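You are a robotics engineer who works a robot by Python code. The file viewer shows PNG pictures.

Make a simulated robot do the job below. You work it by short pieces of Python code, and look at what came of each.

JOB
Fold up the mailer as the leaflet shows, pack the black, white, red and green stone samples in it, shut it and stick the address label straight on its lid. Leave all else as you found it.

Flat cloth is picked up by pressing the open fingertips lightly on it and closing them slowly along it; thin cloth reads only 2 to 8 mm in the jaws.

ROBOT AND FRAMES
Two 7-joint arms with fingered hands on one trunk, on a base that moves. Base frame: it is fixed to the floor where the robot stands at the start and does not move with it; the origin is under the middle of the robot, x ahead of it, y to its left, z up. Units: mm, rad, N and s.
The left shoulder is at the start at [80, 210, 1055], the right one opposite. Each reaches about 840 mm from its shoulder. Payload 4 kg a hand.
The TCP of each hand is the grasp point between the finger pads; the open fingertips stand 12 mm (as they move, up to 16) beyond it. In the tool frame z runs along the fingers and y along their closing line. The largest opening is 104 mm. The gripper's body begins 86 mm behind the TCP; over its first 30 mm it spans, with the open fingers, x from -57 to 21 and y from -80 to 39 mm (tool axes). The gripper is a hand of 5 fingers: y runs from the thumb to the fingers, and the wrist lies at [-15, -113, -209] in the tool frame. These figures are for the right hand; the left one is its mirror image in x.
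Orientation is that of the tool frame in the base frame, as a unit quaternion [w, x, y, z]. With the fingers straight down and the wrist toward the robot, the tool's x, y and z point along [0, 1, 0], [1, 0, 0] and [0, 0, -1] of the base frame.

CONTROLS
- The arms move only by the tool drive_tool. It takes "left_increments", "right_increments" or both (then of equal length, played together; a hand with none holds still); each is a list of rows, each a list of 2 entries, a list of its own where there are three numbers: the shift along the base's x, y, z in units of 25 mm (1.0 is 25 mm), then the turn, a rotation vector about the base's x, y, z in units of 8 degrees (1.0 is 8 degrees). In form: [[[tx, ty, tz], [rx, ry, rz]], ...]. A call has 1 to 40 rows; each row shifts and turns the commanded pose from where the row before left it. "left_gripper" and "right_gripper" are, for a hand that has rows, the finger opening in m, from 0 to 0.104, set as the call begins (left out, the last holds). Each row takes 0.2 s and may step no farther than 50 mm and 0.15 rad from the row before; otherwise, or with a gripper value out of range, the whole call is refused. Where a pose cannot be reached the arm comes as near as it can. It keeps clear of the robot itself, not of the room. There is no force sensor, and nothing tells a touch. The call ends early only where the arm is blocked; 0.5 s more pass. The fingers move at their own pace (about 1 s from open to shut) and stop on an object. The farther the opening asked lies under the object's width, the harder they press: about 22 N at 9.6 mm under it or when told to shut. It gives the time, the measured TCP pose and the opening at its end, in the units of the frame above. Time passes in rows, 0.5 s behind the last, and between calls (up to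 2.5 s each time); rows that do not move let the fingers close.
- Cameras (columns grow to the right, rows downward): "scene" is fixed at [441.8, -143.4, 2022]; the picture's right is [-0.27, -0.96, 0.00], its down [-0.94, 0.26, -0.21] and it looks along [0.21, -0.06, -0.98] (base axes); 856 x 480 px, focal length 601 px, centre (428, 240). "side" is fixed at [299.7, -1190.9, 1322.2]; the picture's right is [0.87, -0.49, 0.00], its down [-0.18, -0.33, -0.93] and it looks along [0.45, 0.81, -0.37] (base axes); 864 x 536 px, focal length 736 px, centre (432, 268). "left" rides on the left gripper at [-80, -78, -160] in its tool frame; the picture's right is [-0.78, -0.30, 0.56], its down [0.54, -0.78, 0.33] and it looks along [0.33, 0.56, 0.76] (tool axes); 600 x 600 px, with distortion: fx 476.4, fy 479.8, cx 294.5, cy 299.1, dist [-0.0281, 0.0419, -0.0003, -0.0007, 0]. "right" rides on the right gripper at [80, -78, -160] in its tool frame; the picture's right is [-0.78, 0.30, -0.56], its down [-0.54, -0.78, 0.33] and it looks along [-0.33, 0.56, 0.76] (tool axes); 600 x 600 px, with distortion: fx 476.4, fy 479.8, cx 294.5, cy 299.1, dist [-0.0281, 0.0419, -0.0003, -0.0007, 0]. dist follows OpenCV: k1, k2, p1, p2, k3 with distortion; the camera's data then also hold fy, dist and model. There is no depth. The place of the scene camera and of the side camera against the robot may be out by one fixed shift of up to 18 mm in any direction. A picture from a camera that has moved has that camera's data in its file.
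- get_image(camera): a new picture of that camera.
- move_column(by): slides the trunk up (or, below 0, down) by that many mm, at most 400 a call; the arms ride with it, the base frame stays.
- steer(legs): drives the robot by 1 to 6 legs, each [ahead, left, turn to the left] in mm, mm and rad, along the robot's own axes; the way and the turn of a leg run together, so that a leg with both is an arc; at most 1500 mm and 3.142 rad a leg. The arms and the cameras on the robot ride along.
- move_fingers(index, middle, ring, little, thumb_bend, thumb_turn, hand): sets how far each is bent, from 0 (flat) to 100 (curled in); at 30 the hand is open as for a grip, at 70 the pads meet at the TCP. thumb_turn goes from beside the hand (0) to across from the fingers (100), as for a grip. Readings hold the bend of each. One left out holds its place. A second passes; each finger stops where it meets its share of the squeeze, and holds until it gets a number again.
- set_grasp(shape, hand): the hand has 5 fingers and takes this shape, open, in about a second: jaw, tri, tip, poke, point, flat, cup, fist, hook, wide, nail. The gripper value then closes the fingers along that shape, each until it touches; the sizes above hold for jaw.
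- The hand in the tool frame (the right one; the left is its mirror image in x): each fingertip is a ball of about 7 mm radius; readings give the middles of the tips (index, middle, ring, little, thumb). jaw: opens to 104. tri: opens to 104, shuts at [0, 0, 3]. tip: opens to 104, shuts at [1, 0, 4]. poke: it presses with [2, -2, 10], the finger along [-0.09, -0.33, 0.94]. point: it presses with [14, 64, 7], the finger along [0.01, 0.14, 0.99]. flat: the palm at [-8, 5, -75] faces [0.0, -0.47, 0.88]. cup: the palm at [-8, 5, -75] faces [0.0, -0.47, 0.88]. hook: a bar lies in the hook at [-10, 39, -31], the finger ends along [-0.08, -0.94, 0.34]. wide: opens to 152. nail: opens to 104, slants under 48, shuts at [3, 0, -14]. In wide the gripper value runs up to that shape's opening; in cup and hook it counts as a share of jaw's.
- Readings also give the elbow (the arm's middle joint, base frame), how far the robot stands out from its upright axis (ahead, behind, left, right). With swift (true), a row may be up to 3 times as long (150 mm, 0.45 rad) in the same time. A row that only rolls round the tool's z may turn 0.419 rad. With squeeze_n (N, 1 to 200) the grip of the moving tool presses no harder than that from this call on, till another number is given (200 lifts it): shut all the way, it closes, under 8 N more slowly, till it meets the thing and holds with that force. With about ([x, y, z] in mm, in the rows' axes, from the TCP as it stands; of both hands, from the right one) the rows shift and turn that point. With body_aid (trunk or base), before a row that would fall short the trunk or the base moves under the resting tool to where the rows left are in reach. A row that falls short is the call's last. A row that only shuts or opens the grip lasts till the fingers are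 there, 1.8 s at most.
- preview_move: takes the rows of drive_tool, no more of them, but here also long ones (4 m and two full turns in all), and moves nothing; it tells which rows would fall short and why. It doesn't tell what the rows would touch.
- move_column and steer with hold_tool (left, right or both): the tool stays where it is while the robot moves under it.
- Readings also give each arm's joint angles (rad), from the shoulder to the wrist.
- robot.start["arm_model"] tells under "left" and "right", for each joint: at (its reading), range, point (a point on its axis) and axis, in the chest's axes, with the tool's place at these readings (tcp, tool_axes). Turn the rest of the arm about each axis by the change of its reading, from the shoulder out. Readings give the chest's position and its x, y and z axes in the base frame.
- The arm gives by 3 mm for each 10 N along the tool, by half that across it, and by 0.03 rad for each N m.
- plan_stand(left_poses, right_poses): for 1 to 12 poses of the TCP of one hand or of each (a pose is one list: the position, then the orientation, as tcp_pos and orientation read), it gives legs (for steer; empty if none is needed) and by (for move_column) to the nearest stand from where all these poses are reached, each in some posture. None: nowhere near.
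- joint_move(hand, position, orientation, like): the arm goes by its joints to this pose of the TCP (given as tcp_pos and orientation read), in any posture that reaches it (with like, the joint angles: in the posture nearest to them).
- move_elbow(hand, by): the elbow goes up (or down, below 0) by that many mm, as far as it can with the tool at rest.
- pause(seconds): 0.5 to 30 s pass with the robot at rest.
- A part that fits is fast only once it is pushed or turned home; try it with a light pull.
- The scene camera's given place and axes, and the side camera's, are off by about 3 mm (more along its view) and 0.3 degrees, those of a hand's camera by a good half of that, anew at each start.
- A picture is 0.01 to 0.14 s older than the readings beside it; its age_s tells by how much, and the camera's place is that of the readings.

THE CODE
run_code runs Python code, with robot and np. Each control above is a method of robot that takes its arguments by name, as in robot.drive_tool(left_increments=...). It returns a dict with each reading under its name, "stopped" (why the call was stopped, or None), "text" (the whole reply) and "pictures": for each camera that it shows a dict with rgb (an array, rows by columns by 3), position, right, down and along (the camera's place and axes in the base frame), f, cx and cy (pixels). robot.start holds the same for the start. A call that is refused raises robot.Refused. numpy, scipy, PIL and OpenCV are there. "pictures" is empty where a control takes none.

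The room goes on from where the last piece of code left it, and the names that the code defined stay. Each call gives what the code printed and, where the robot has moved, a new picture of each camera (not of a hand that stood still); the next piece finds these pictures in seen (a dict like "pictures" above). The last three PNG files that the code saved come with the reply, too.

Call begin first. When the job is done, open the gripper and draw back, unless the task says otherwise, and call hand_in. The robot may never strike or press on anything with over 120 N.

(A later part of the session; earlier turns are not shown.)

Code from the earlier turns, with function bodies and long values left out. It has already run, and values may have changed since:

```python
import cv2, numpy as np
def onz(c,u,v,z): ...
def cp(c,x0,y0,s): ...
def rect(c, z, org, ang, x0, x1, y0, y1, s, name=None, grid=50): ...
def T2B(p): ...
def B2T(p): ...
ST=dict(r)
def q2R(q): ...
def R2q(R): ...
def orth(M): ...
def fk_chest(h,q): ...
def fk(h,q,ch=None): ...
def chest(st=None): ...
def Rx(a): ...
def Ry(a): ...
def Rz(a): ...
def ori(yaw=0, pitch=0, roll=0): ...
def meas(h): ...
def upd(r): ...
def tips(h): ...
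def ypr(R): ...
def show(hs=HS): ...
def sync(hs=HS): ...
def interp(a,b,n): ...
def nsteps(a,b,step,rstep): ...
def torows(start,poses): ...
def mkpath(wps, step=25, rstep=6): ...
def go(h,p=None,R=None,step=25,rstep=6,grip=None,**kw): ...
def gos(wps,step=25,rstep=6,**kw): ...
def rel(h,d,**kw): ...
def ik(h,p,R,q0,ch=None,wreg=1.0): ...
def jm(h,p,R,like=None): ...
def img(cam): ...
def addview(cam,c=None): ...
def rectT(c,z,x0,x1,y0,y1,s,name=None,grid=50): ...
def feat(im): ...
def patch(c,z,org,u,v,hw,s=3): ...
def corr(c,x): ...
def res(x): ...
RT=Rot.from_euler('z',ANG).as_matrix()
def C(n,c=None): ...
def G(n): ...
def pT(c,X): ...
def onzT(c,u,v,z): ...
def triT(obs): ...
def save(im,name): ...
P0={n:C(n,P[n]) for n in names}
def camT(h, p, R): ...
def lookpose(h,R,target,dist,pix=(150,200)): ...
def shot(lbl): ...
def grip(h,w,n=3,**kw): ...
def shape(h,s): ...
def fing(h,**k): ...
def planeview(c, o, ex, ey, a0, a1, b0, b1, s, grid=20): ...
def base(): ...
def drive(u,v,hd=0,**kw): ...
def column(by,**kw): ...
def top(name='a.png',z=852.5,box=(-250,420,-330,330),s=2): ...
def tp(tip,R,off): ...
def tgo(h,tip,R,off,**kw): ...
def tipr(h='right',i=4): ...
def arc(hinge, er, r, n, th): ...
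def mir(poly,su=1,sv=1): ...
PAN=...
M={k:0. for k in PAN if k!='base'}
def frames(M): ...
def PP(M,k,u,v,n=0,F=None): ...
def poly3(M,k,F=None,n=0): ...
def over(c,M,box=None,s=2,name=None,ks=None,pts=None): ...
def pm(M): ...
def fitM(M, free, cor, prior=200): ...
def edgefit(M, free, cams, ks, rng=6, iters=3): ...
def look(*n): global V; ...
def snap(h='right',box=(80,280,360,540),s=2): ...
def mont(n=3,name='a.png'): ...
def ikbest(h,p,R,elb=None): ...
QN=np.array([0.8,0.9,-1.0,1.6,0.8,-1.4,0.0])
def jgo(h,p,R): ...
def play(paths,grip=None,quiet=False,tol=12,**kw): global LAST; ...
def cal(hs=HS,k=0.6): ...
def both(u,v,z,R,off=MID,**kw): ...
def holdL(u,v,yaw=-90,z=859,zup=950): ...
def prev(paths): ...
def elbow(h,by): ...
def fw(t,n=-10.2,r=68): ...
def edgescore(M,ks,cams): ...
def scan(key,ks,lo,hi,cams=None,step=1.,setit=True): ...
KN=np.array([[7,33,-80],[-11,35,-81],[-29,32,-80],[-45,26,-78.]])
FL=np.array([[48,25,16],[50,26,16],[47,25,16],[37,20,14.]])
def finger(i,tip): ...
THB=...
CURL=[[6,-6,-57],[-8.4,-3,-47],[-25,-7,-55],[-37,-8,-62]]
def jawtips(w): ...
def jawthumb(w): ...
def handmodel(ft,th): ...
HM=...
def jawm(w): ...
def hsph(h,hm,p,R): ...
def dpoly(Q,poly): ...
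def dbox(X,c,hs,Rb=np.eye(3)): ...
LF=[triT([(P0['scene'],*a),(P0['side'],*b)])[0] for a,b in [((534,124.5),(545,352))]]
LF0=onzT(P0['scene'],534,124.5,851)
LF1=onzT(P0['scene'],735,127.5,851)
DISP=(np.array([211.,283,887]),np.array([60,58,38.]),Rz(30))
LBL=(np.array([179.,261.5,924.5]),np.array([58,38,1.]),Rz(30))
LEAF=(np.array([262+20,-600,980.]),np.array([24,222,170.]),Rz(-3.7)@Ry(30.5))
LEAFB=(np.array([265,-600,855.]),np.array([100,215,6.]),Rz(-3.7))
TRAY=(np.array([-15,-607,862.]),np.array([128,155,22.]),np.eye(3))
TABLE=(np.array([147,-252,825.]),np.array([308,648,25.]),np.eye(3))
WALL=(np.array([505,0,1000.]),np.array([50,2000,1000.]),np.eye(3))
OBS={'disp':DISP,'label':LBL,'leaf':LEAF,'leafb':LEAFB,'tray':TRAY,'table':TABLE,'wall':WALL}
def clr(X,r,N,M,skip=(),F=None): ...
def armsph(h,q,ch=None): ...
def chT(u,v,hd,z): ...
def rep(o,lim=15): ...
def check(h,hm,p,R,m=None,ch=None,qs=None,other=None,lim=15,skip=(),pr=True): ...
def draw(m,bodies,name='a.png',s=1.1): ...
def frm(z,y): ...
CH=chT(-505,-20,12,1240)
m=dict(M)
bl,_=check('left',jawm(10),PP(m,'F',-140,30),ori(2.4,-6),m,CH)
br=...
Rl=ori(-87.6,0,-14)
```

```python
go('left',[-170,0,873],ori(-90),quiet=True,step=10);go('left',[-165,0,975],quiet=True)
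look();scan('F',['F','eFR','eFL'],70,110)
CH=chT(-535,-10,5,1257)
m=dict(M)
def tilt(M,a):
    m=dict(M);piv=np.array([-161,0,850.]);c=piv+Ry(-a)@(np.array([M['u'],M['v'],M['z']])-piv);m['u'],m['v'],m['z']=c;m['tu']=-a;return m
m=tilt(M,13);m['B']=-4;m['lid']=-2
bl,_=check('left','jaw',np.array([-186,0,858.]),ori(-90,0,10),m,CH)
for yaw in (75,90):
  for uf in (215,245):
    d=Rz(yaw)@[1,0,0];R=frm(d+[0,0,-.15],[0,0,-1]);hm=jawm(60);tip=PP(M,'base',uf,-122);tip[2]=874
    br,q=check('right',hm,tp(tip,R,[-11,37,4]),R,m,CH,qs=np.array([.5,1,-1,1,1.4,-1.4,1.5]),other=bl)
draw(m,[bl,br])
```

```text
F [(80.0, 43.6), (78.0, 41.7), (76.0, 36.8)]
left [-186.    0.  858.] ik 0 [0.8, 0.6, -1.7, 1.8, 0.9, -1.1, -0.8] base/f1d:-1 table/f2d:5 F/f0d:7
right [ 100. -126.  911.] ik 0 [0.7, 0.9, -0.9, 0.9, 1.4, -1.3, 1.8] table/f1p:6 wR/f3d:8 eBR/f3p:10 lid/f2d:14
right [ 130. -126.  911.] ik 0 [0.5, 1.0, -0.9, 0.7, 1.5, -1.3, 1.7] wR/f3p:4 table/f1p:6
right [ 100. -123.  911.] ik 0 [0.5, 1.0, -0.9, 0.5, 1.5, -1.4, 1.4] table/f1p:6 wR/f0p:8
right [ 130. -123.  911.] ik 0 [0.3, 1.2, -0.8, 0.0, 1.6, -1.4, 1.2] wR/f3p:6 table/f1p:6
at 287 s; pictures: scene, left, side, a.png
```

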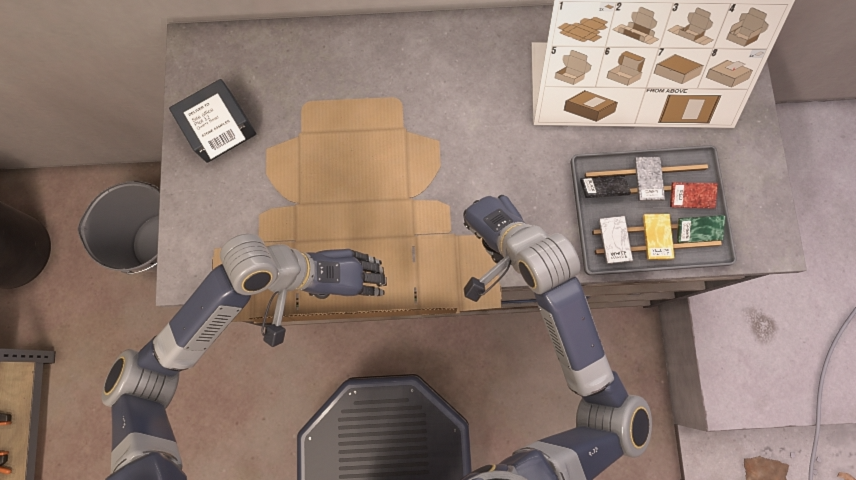

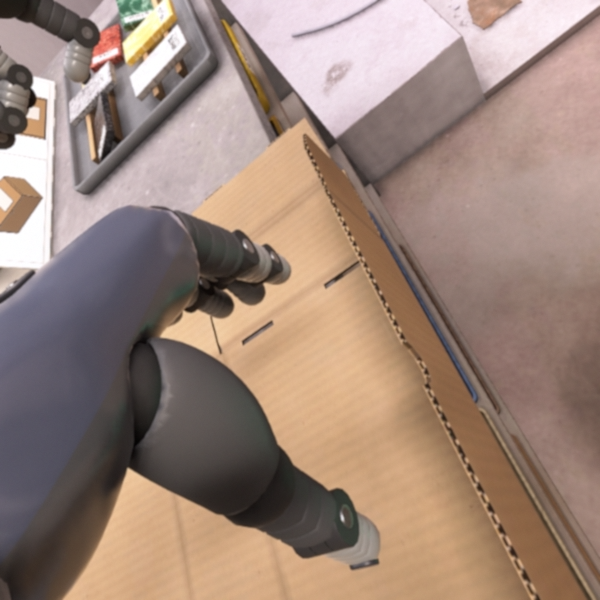

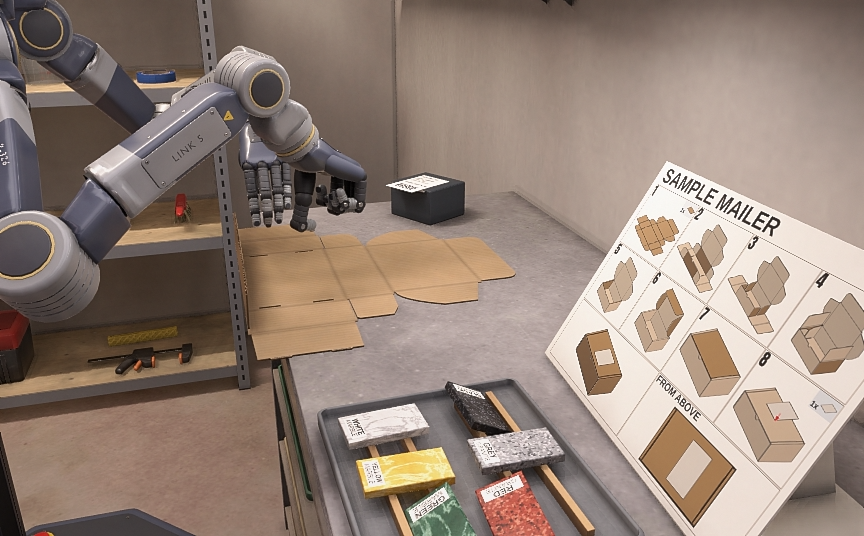

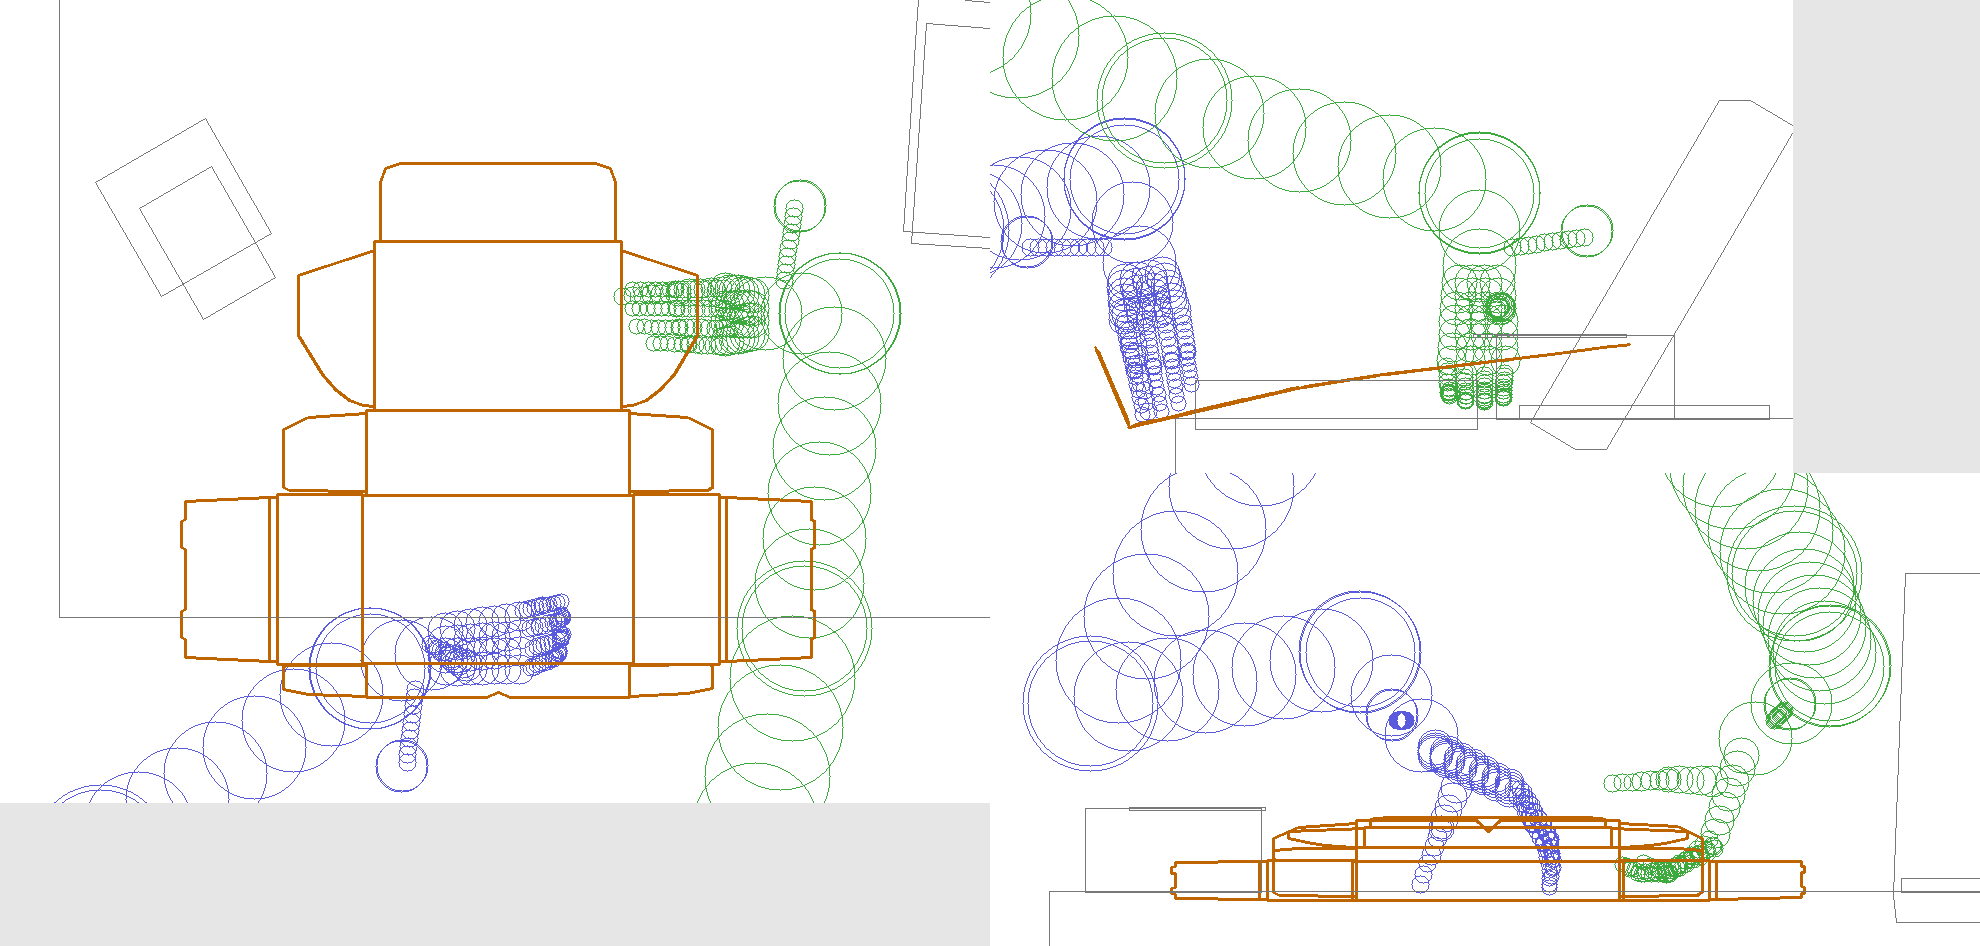

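```python
ims=[]
for a in (80,88,96):
    M['F']=a;ims.append(over(V['left'],M,(200,100,600,600),1.4,None,ks=['F','eFR','base','sR']))
mont(3)
M['F']=88;over(V['side'],M,(200,190,440,370),5,'b.png');
edgefit(M,['u','v','yaw'],[V['scene']],['tuck','wL','wR','eBL','eBR'],rng=5)
```

```text
n 117 med 0.16 {'u': -125.6, 'v': -3.0, 'yaw': 0.0}
at 287 s; pictures: a.png, b.png
```

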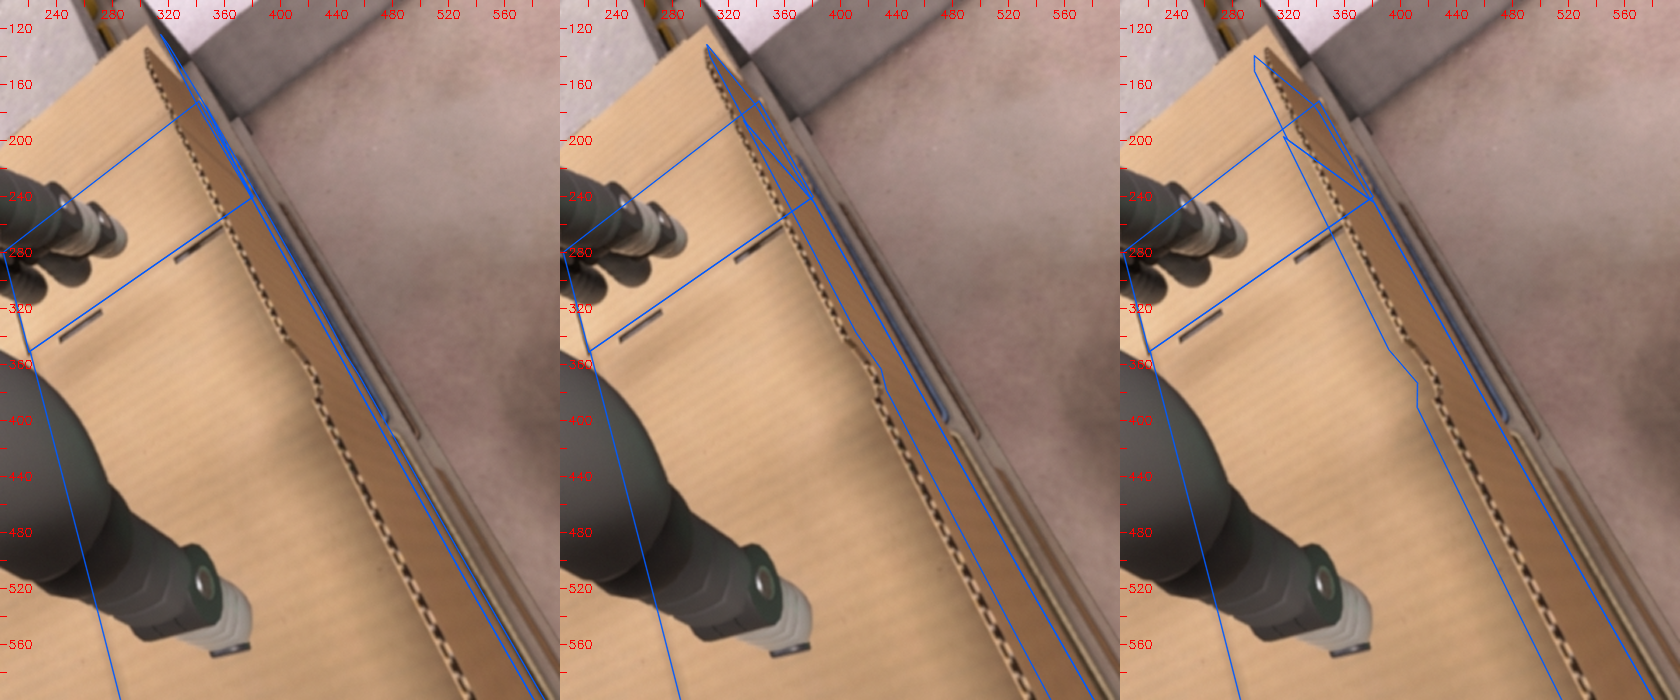

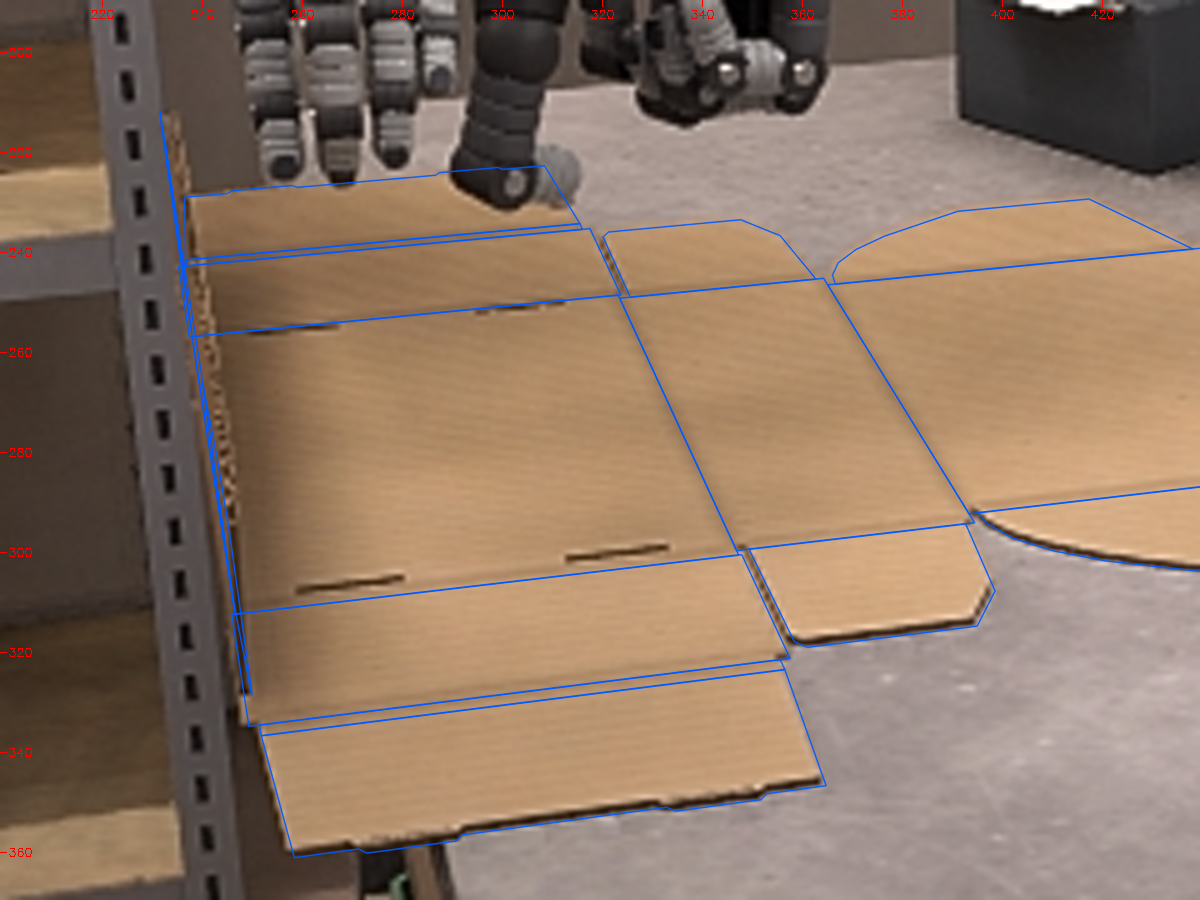

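```python
a=V['left'];upd(robot.pause(seconds=20));look();M['F']=90.5
ims=[over(a,M,(300,250,600,600),2,None,ks=['F']),over(V['left'],M,(300,250,600,600),2,None,ks=['F'])];mont(2)
```

```text
at 307 s; pictures: scene, side, a.png
```

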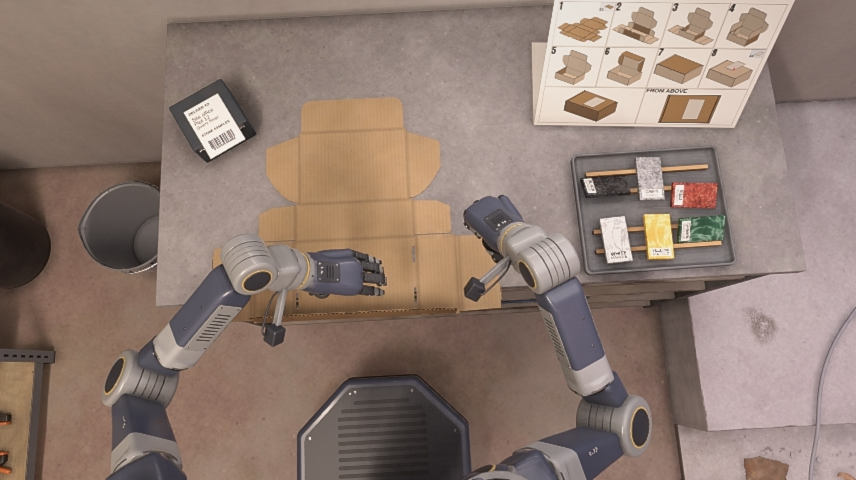

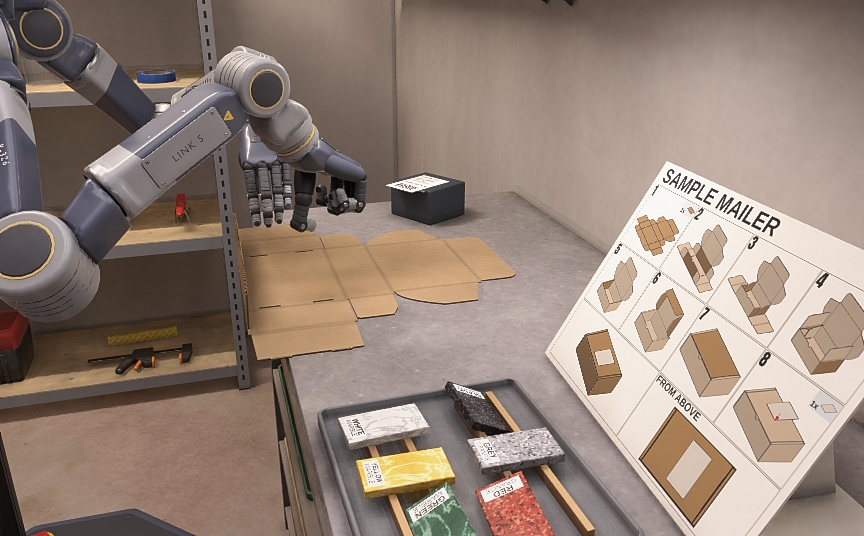

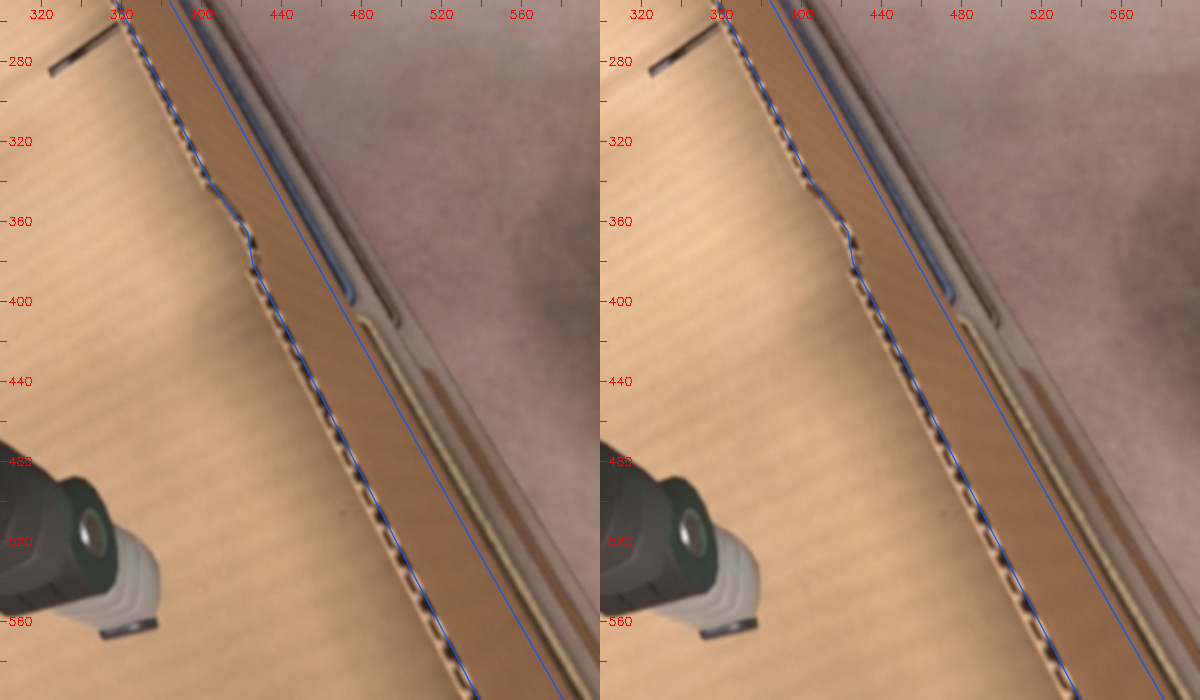

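```python
M['F']=91
drive(-535,-10,5)
QU=np.array([.5,1,-1,1,1.4,-1.4,1.5])
FT=np.array([-11,37,4.])
def scoop(B,lid,rho,uf=232,v=-128,n=-9.5,yaw=80,dip=.15,M0=None):
    m=dict(M0 or M);m['B']=B;m['lid']=lid
    R=Ry(-rho)@frm(Rz(yaw)@[1,0,0]+[0,0,-dip],[0,0,-1]);tip=PP(m,'lid',uf,v,n)
    return m,tp(tip,R,FT),R
for hold in ([-135,30,863],[-145,30,863]):
  bl,_=check('left','jaw',np.array(hold,float),ori(-80),M,skip=[('base','f'),('base','td'),('table','f'),('table','td')])
  for B in (8,30,50,70,90):
    lid=min(15,B*.5);m,p,R=scoop(B,lid,min(B+lid,95))
    br,q=check('right',jawm(60),p,R,m,qs=QU,other=bl);print('    left:',rep(clr(*bl,m,skip=[('base','f'),('base','td'),('table','f'),('table','td')])))
draw(m,[bl,br])
```

```text
base (array([-528.8,  -10.1]), np.float64(4.976140222325463))
left [-135.   30.  863.] ik 0 [0.7, 0.6, -1.4, 1.6, 1.0, -1.3, -0.8] 
right [ 109. -131.  907.] ik 0 [0.7, 0.8, -0.9, 0.9, 1.4, -1.2, 1.5] table/f2p:-3 wR/f0p:-1 lid/f1d:10
    left: 
right [  62. -131.  971.] ik 0 [1.0, 0.4, -0.8, 1.4, 1.3, -1.0, 1.2] wR/f0p:-1 lid/f1d:10
    left: 
right [  15. -131. 1001.] ik 0 [1.0, 0.2, -0.7, 1.6, 1.4, -1.1, 0.7] wR/f0p:-1 lid/f1d:10
    left: 
right [ -40. -131. 1013.] ik 0 [1.0, -0.1, -0.5, 1.6, 1.6, -1.2, 0.2] wR/f0p:-1 lid/f1d:10
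    left: 
right [ -95. -131. 1013.] ik 0 [1.0, -0.2, -0.4, 1.7, 1.7, -1.4, -0.1] wR/f3d:-7 lid/f2d:10
    left: wL/wrist:1 lid/wrist:6 tuck/wrist:9
left [-145.   30.  863.] ik 0 [0.7, 0.6, -1.4, 1.7, 1.0, -1.3, -0.7] 
right [ 109. -131.  907.] ik 0 [0.7, 0.8, -0.9, 0.9, 1.4, -1.2, 1.5] table/f2p:-3 wR/f0p:-1 lid/f1d:10
    left: 
right [  62. -131.  971.] ik 0 [1.0, 0.4, -0.8, 1.4, 1.3, -1.0, 1.2] wR/f0p:-1 lid/f1d:10
    left: 
right [  15. -131. 1001.] ik 0 [1.0, 0.2, -0.7, 1.6, 1.4, -1.1, 0.7] wR/f0p:-1 lid/f1d:10
    left: 
right [ -40. -131. 1013.] ik 0 [1.0, -0.1, -0.5, 1.6, 1.6, -1.2, 0.2] wR/f0p:-1 lid/f1d:10
    left: 
right [ -95. -131. 1013.] ik 0 [1.0, -0.2, -0.4, 1.7, 1.7, -1.4, -0.1] wR/f3d:-7 lid/f2d:10
    left: wL/wrist:11 lid/wrist:15
at 309 s; pictures: scene, right, left, side, a.png
```

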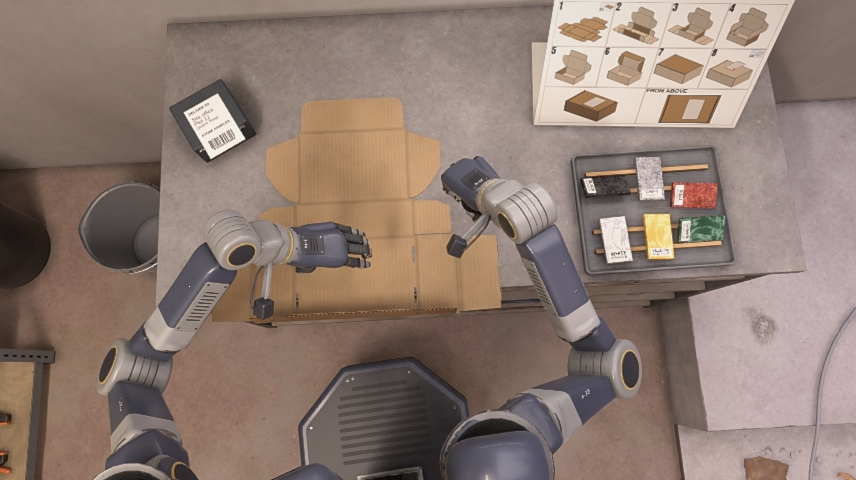

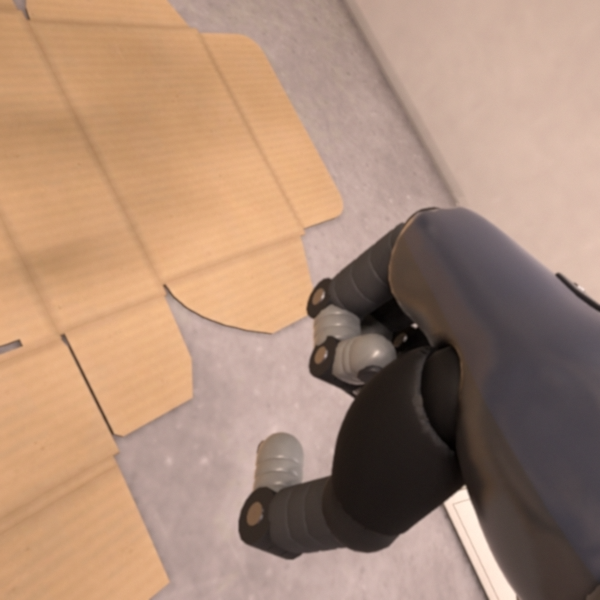

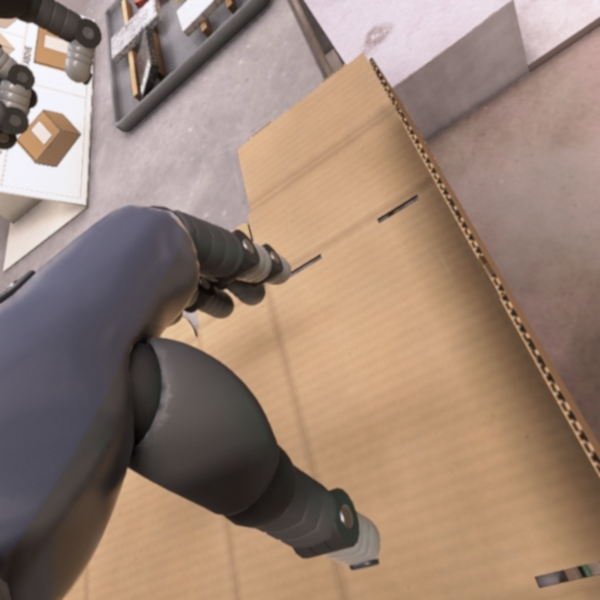

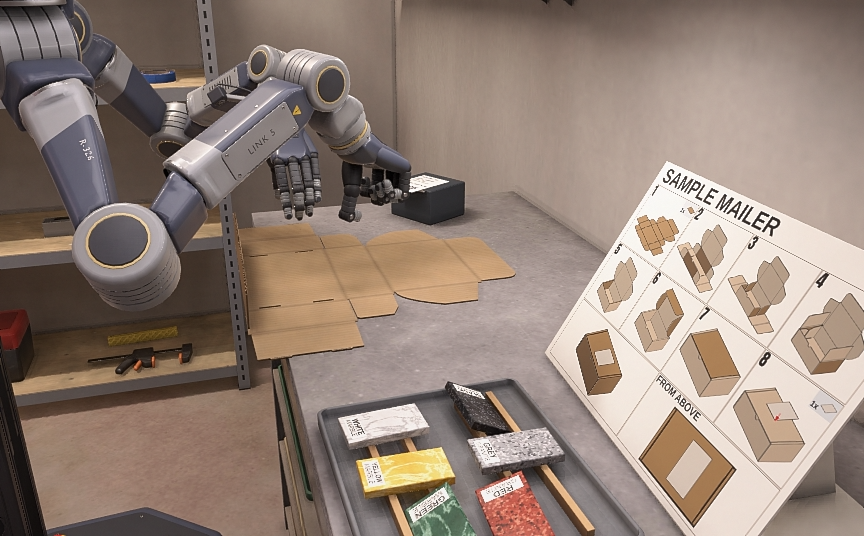

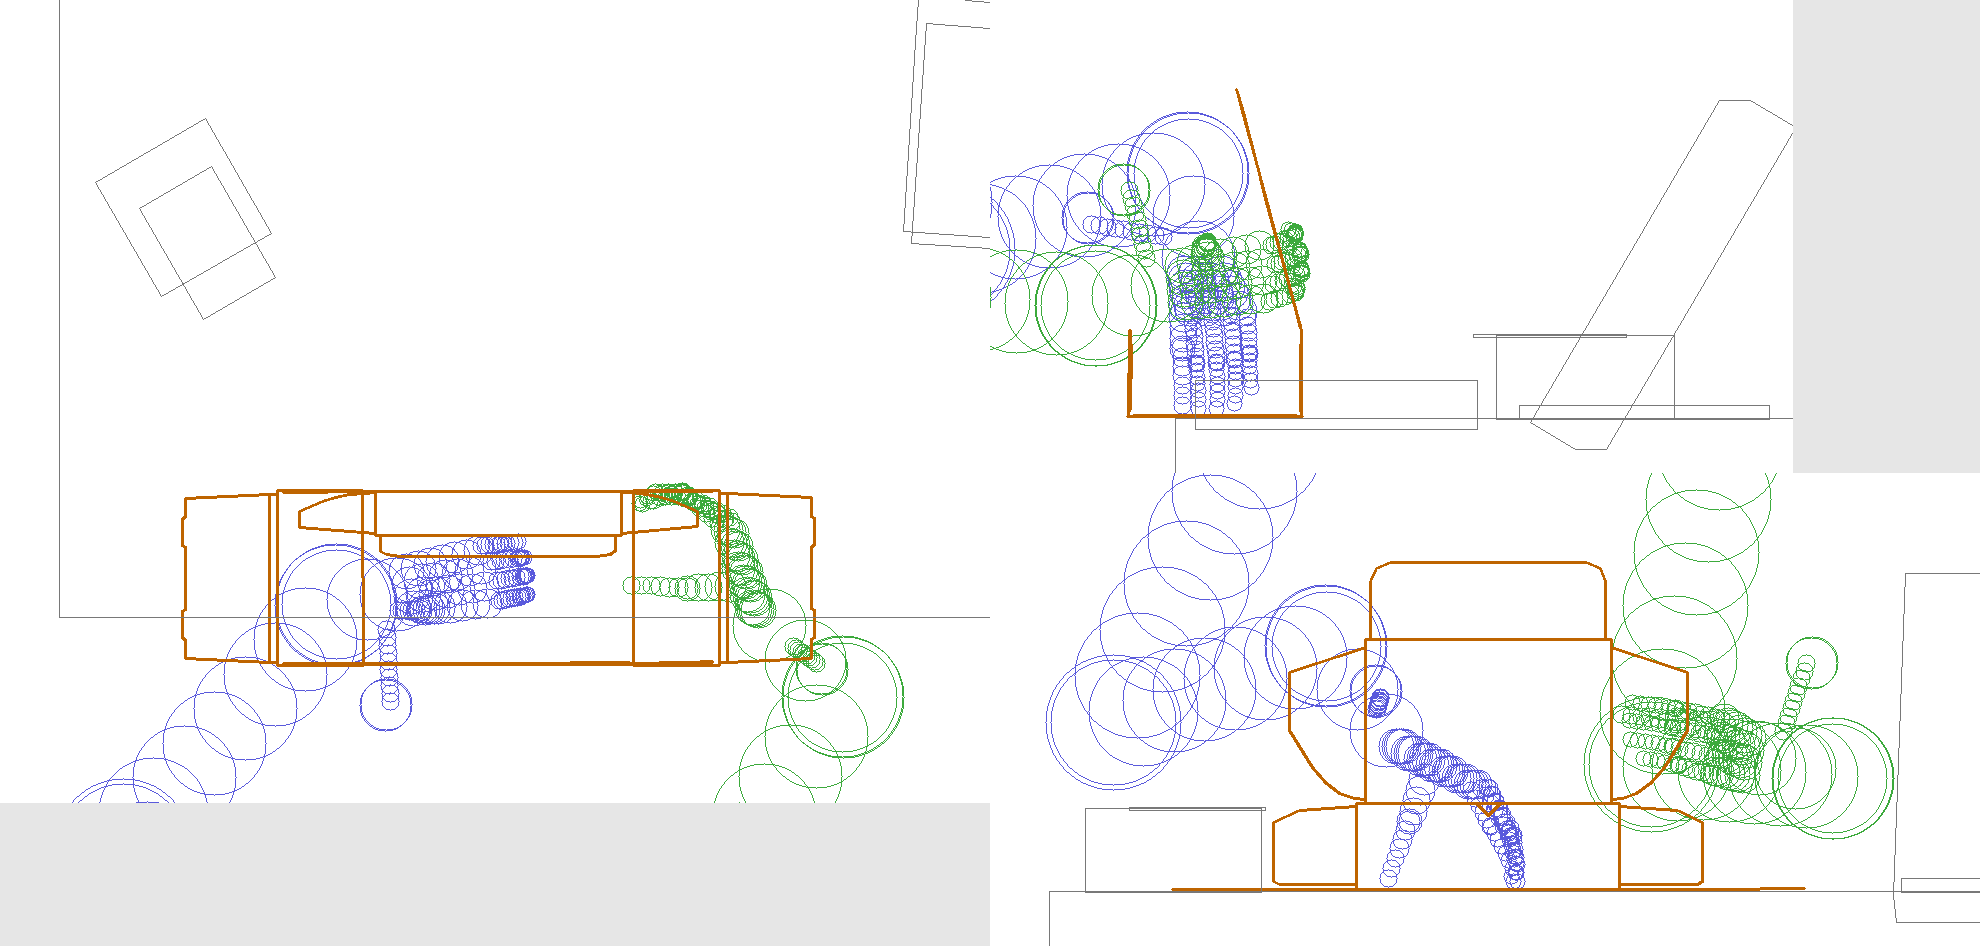

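```python
gos([{'left':([-150,10,1050],ori(-90)),'right':([-20,-260,1090],None)}],quiet=True)
column(-65)
shape('right','jaw');grip('right',60,4);print(ST['right_fingertips'])
m,p,R=scoop(10,0,5)
pa=p+[-10,-85,130]
q,e=ik('right',pa,R,np.array([.8,1.1,-1.1,1.2,1.5,-1.3,1.4]),wreg=2);print(pa,q,e)
qa=np.array(ST['right_joint angles'])
for t in np.linspace(0,1,7):
    pp,RR,_=fk('right',qa+(q-qa)*t);X,r,N=hsph('right',jawm(60),B2T(pp),RT.T@RR);print(B2T(pp),rep(clr(X,r,N,M),60))
```

```text
chest [-527.7   -9.5 1191.8]
[[5.7, 37.3, 3.4], [-10.8, 36.5, 4.4], [-27.1, 38.3, 0.4], [-42.2, 40.1, -12.2], [-0.3, -38.4, 2.8]]
[ 103.6 -216.2 1036.8] [ 0.9  1.3 -1.   1.   1.7 -1.6  1.8] 0.010275665610267696
[ -21.8 -263.4 1027.9] 
[ -11.9 -246.3 1025.2] 
[   3.  -231.1 1027.3] 
[  23.2 -219.7 1031.8] 
[  48.  -213.2 1036.3] 
[  75.6 -212.2 1038.4] 
[ 103.6 -216.2 1036.8]
at 314 s; pictures: scene, right, left, side
```

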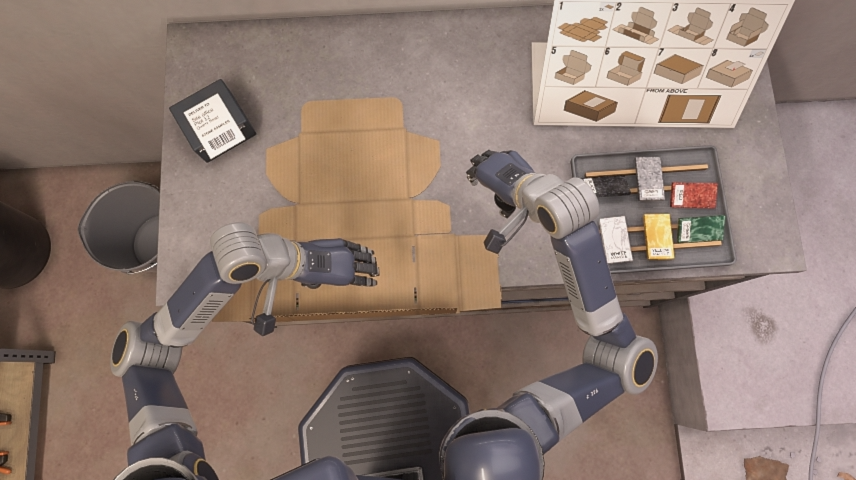

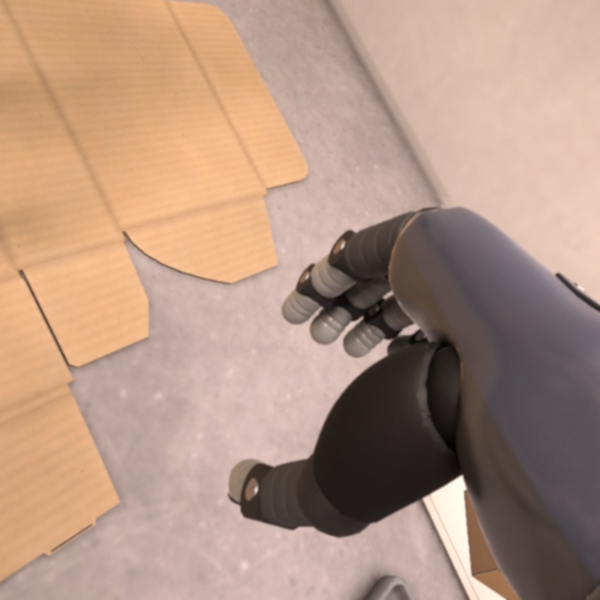

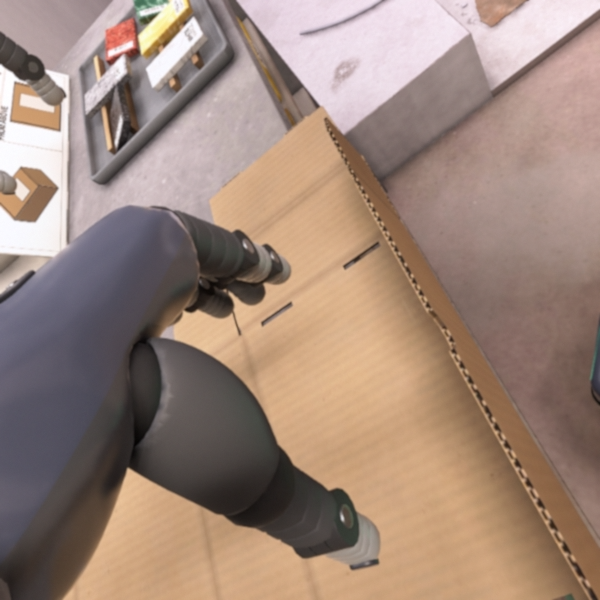

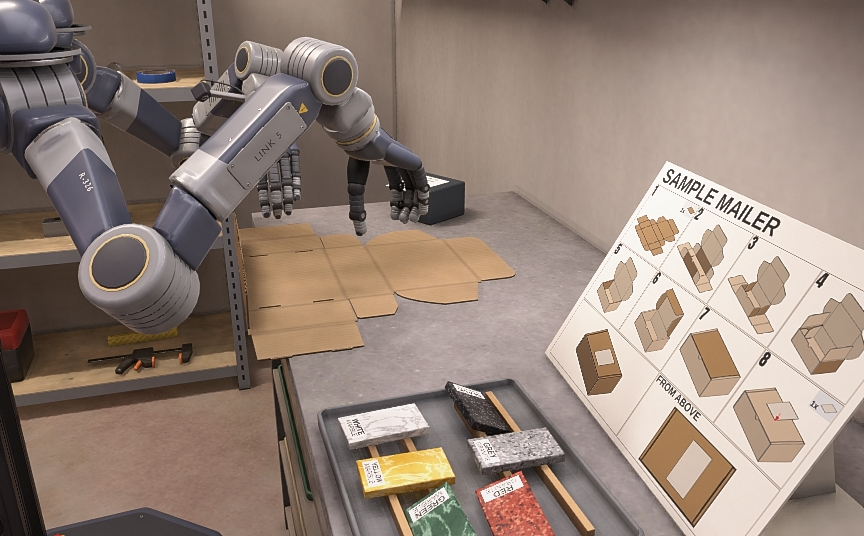

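```python
jm('right',pa,R,q)
pb=p+[-10,-82,6]
check('right',jawm(60),pb,R,M,qs=q,lim=60)
go('right',pb+[0,0,25],R);cal('right')
go('left',[-172,0,900],ori(-88,0,5),quiet=True);cal('left')
go('left',[-184,0,868],ori(-88,0,6),step=10);cal('left');print(tips('left'))
go('left',[-185,0,859],ori(-88,0,10),step=2,rstep=1);print(tips('left'))
look();m=tilt(M,12);m['B']=-4;m['lid']=-2;over(V['side'],m,(200,160,560,380),4,'a.png');
```

```text
right p [ 103.4 -216.2 1036.4] ypr [-99.9 -82.5   4.7] err [-0.1  0.  -0.4] dR 0.3 w 60.5 q [0.84, 1.22, -0.89, 0.98, 1.64, -1.61, 1.84]
right [ 104. -213.  913.] ik 0 [0.8, 1.1, -1.1, 0.9, 1.6, -1.4, 1.6] table/f2p:6 wR/f1d:29 eBR/f3d:51
right p [ 102.3 -210.3  938.3] ypr [-99.7 -82.4   4.9] err [-1.3  2.9  0.5] dR 0.4 w 60.5 q [0.84, 1.06, -0.95, 0.92, 1.57, -1.49, 1.67]
left p [-185.1    1.   866.9] ypr [-88.2   0.    6.2] err [-1.1  1.  -1.1] dR 0.3 w 98.7 q [0.61, 0.6, -1.34, 1.93, 0.95, -1.42, -0.64]
[[-189.1  -58.3  863.2]
 [-172.   -56.5  864.5]
 [-156.3  -57.9  869.1]
 [-143.1  -56.   890. ]
 [-187.5   59.9  864.8]]
left p [-184.5   -0.9  861.9] ypr [-87.8   0.7  10.1] err [ 0.5 -0.9  2.9] dR 0.7 w 95.2 q [0.68, 0.54, -1.4, 1.97, 0.86, -1.37, -0.68]
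[[-188.   -60.2  858.6]
 [-171.   -58.3  861. ]
 [-155.6  -59.6  866.7]
 [-143.9  -57.4  888.4]
 [-186.    58.1  860. ]]
at 323 s; pictures: scene, right, left, side, a.png
```

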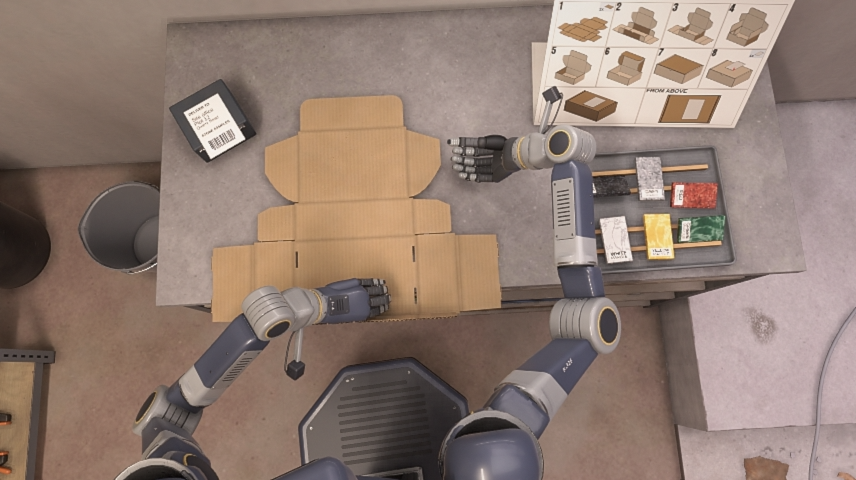

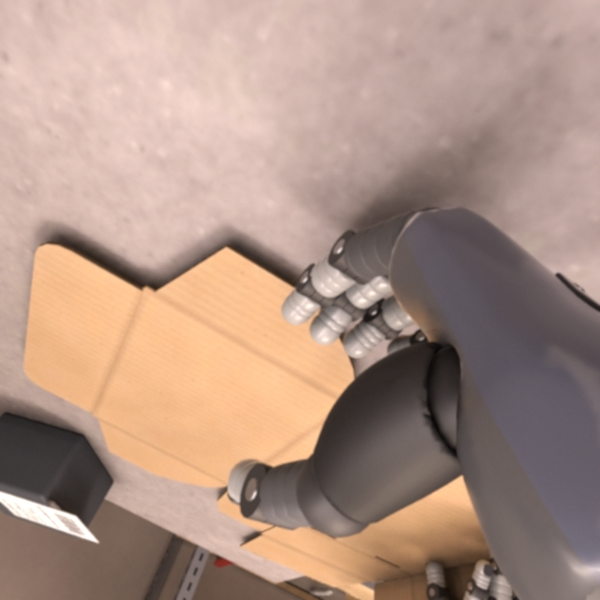

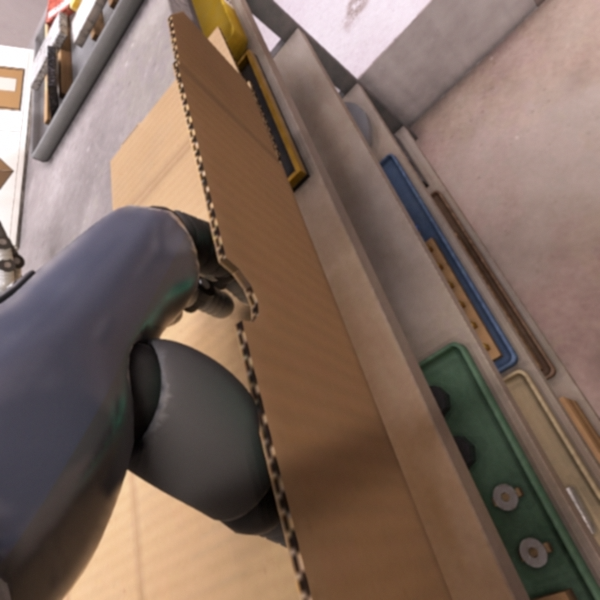

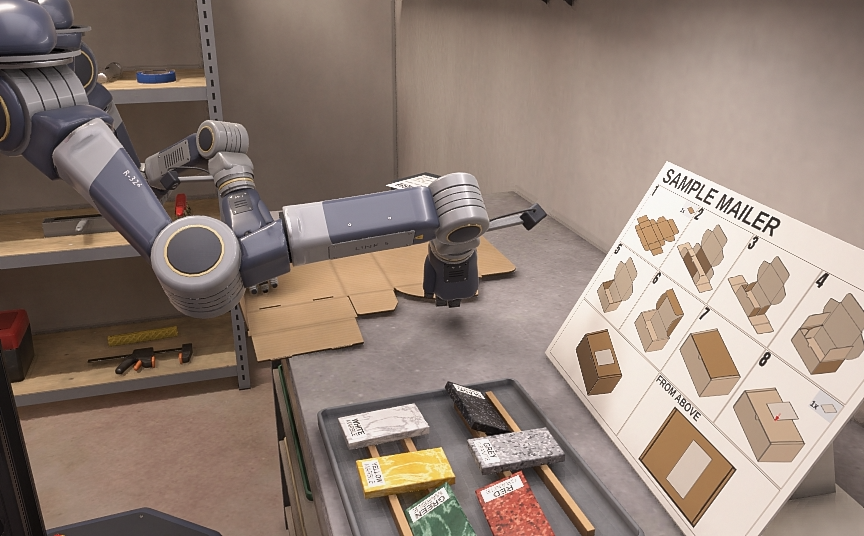

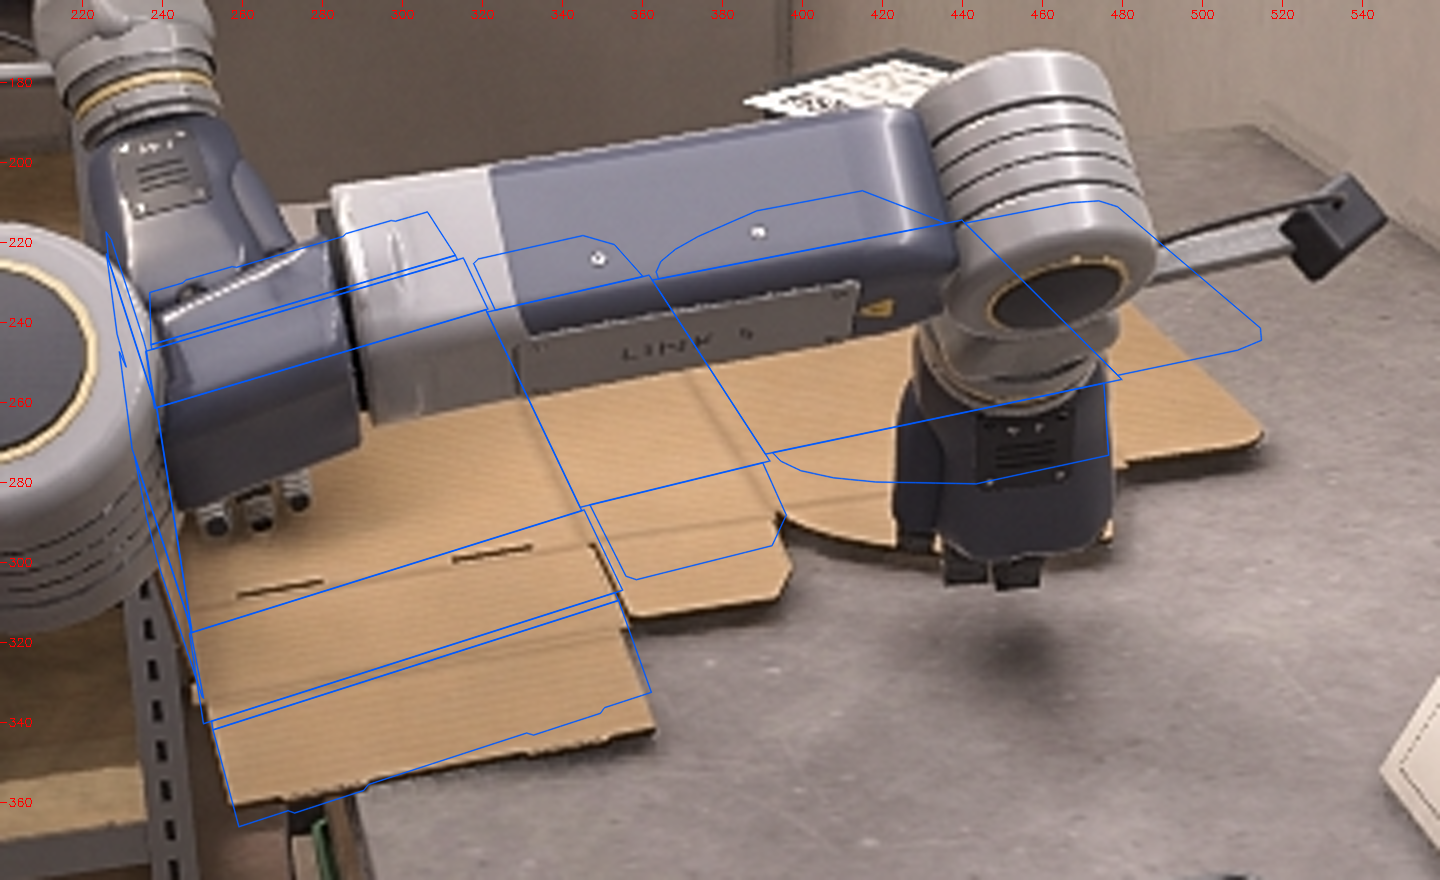

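```python
go('left',[-186,0,853],ori(-88,0,17),step=1.5,rstep=1.5);print(tips('left'))
look()
fitm=tilt(M,10);fitm['B']=-3;fitm['lid']=-2
over(V['side'],fitm,(200,160,560,380),4,'a.png');over(V['right'],fitm,None,1.5,'b.png');
```

```text
left p [-185.4   -1.3  857.7] ypr [-87.6   0.9  17.3] err [ 0.6 -1.3  4.7] dR 0.9 w 94.2 q [0.82, 0.46, -1.56, 2.04, 0.7, -1.3, -0.74]
[[-188.4  -60.6  853.9]
 [-170.9  -59.5  857.9]
 [-157.3  -60.   866. ]
 [-148.4  -57.8  889. ]
 [-187.8   53.8  855.1]]
at 327 s; pictures: scene, left, side, a.png, b.png
```

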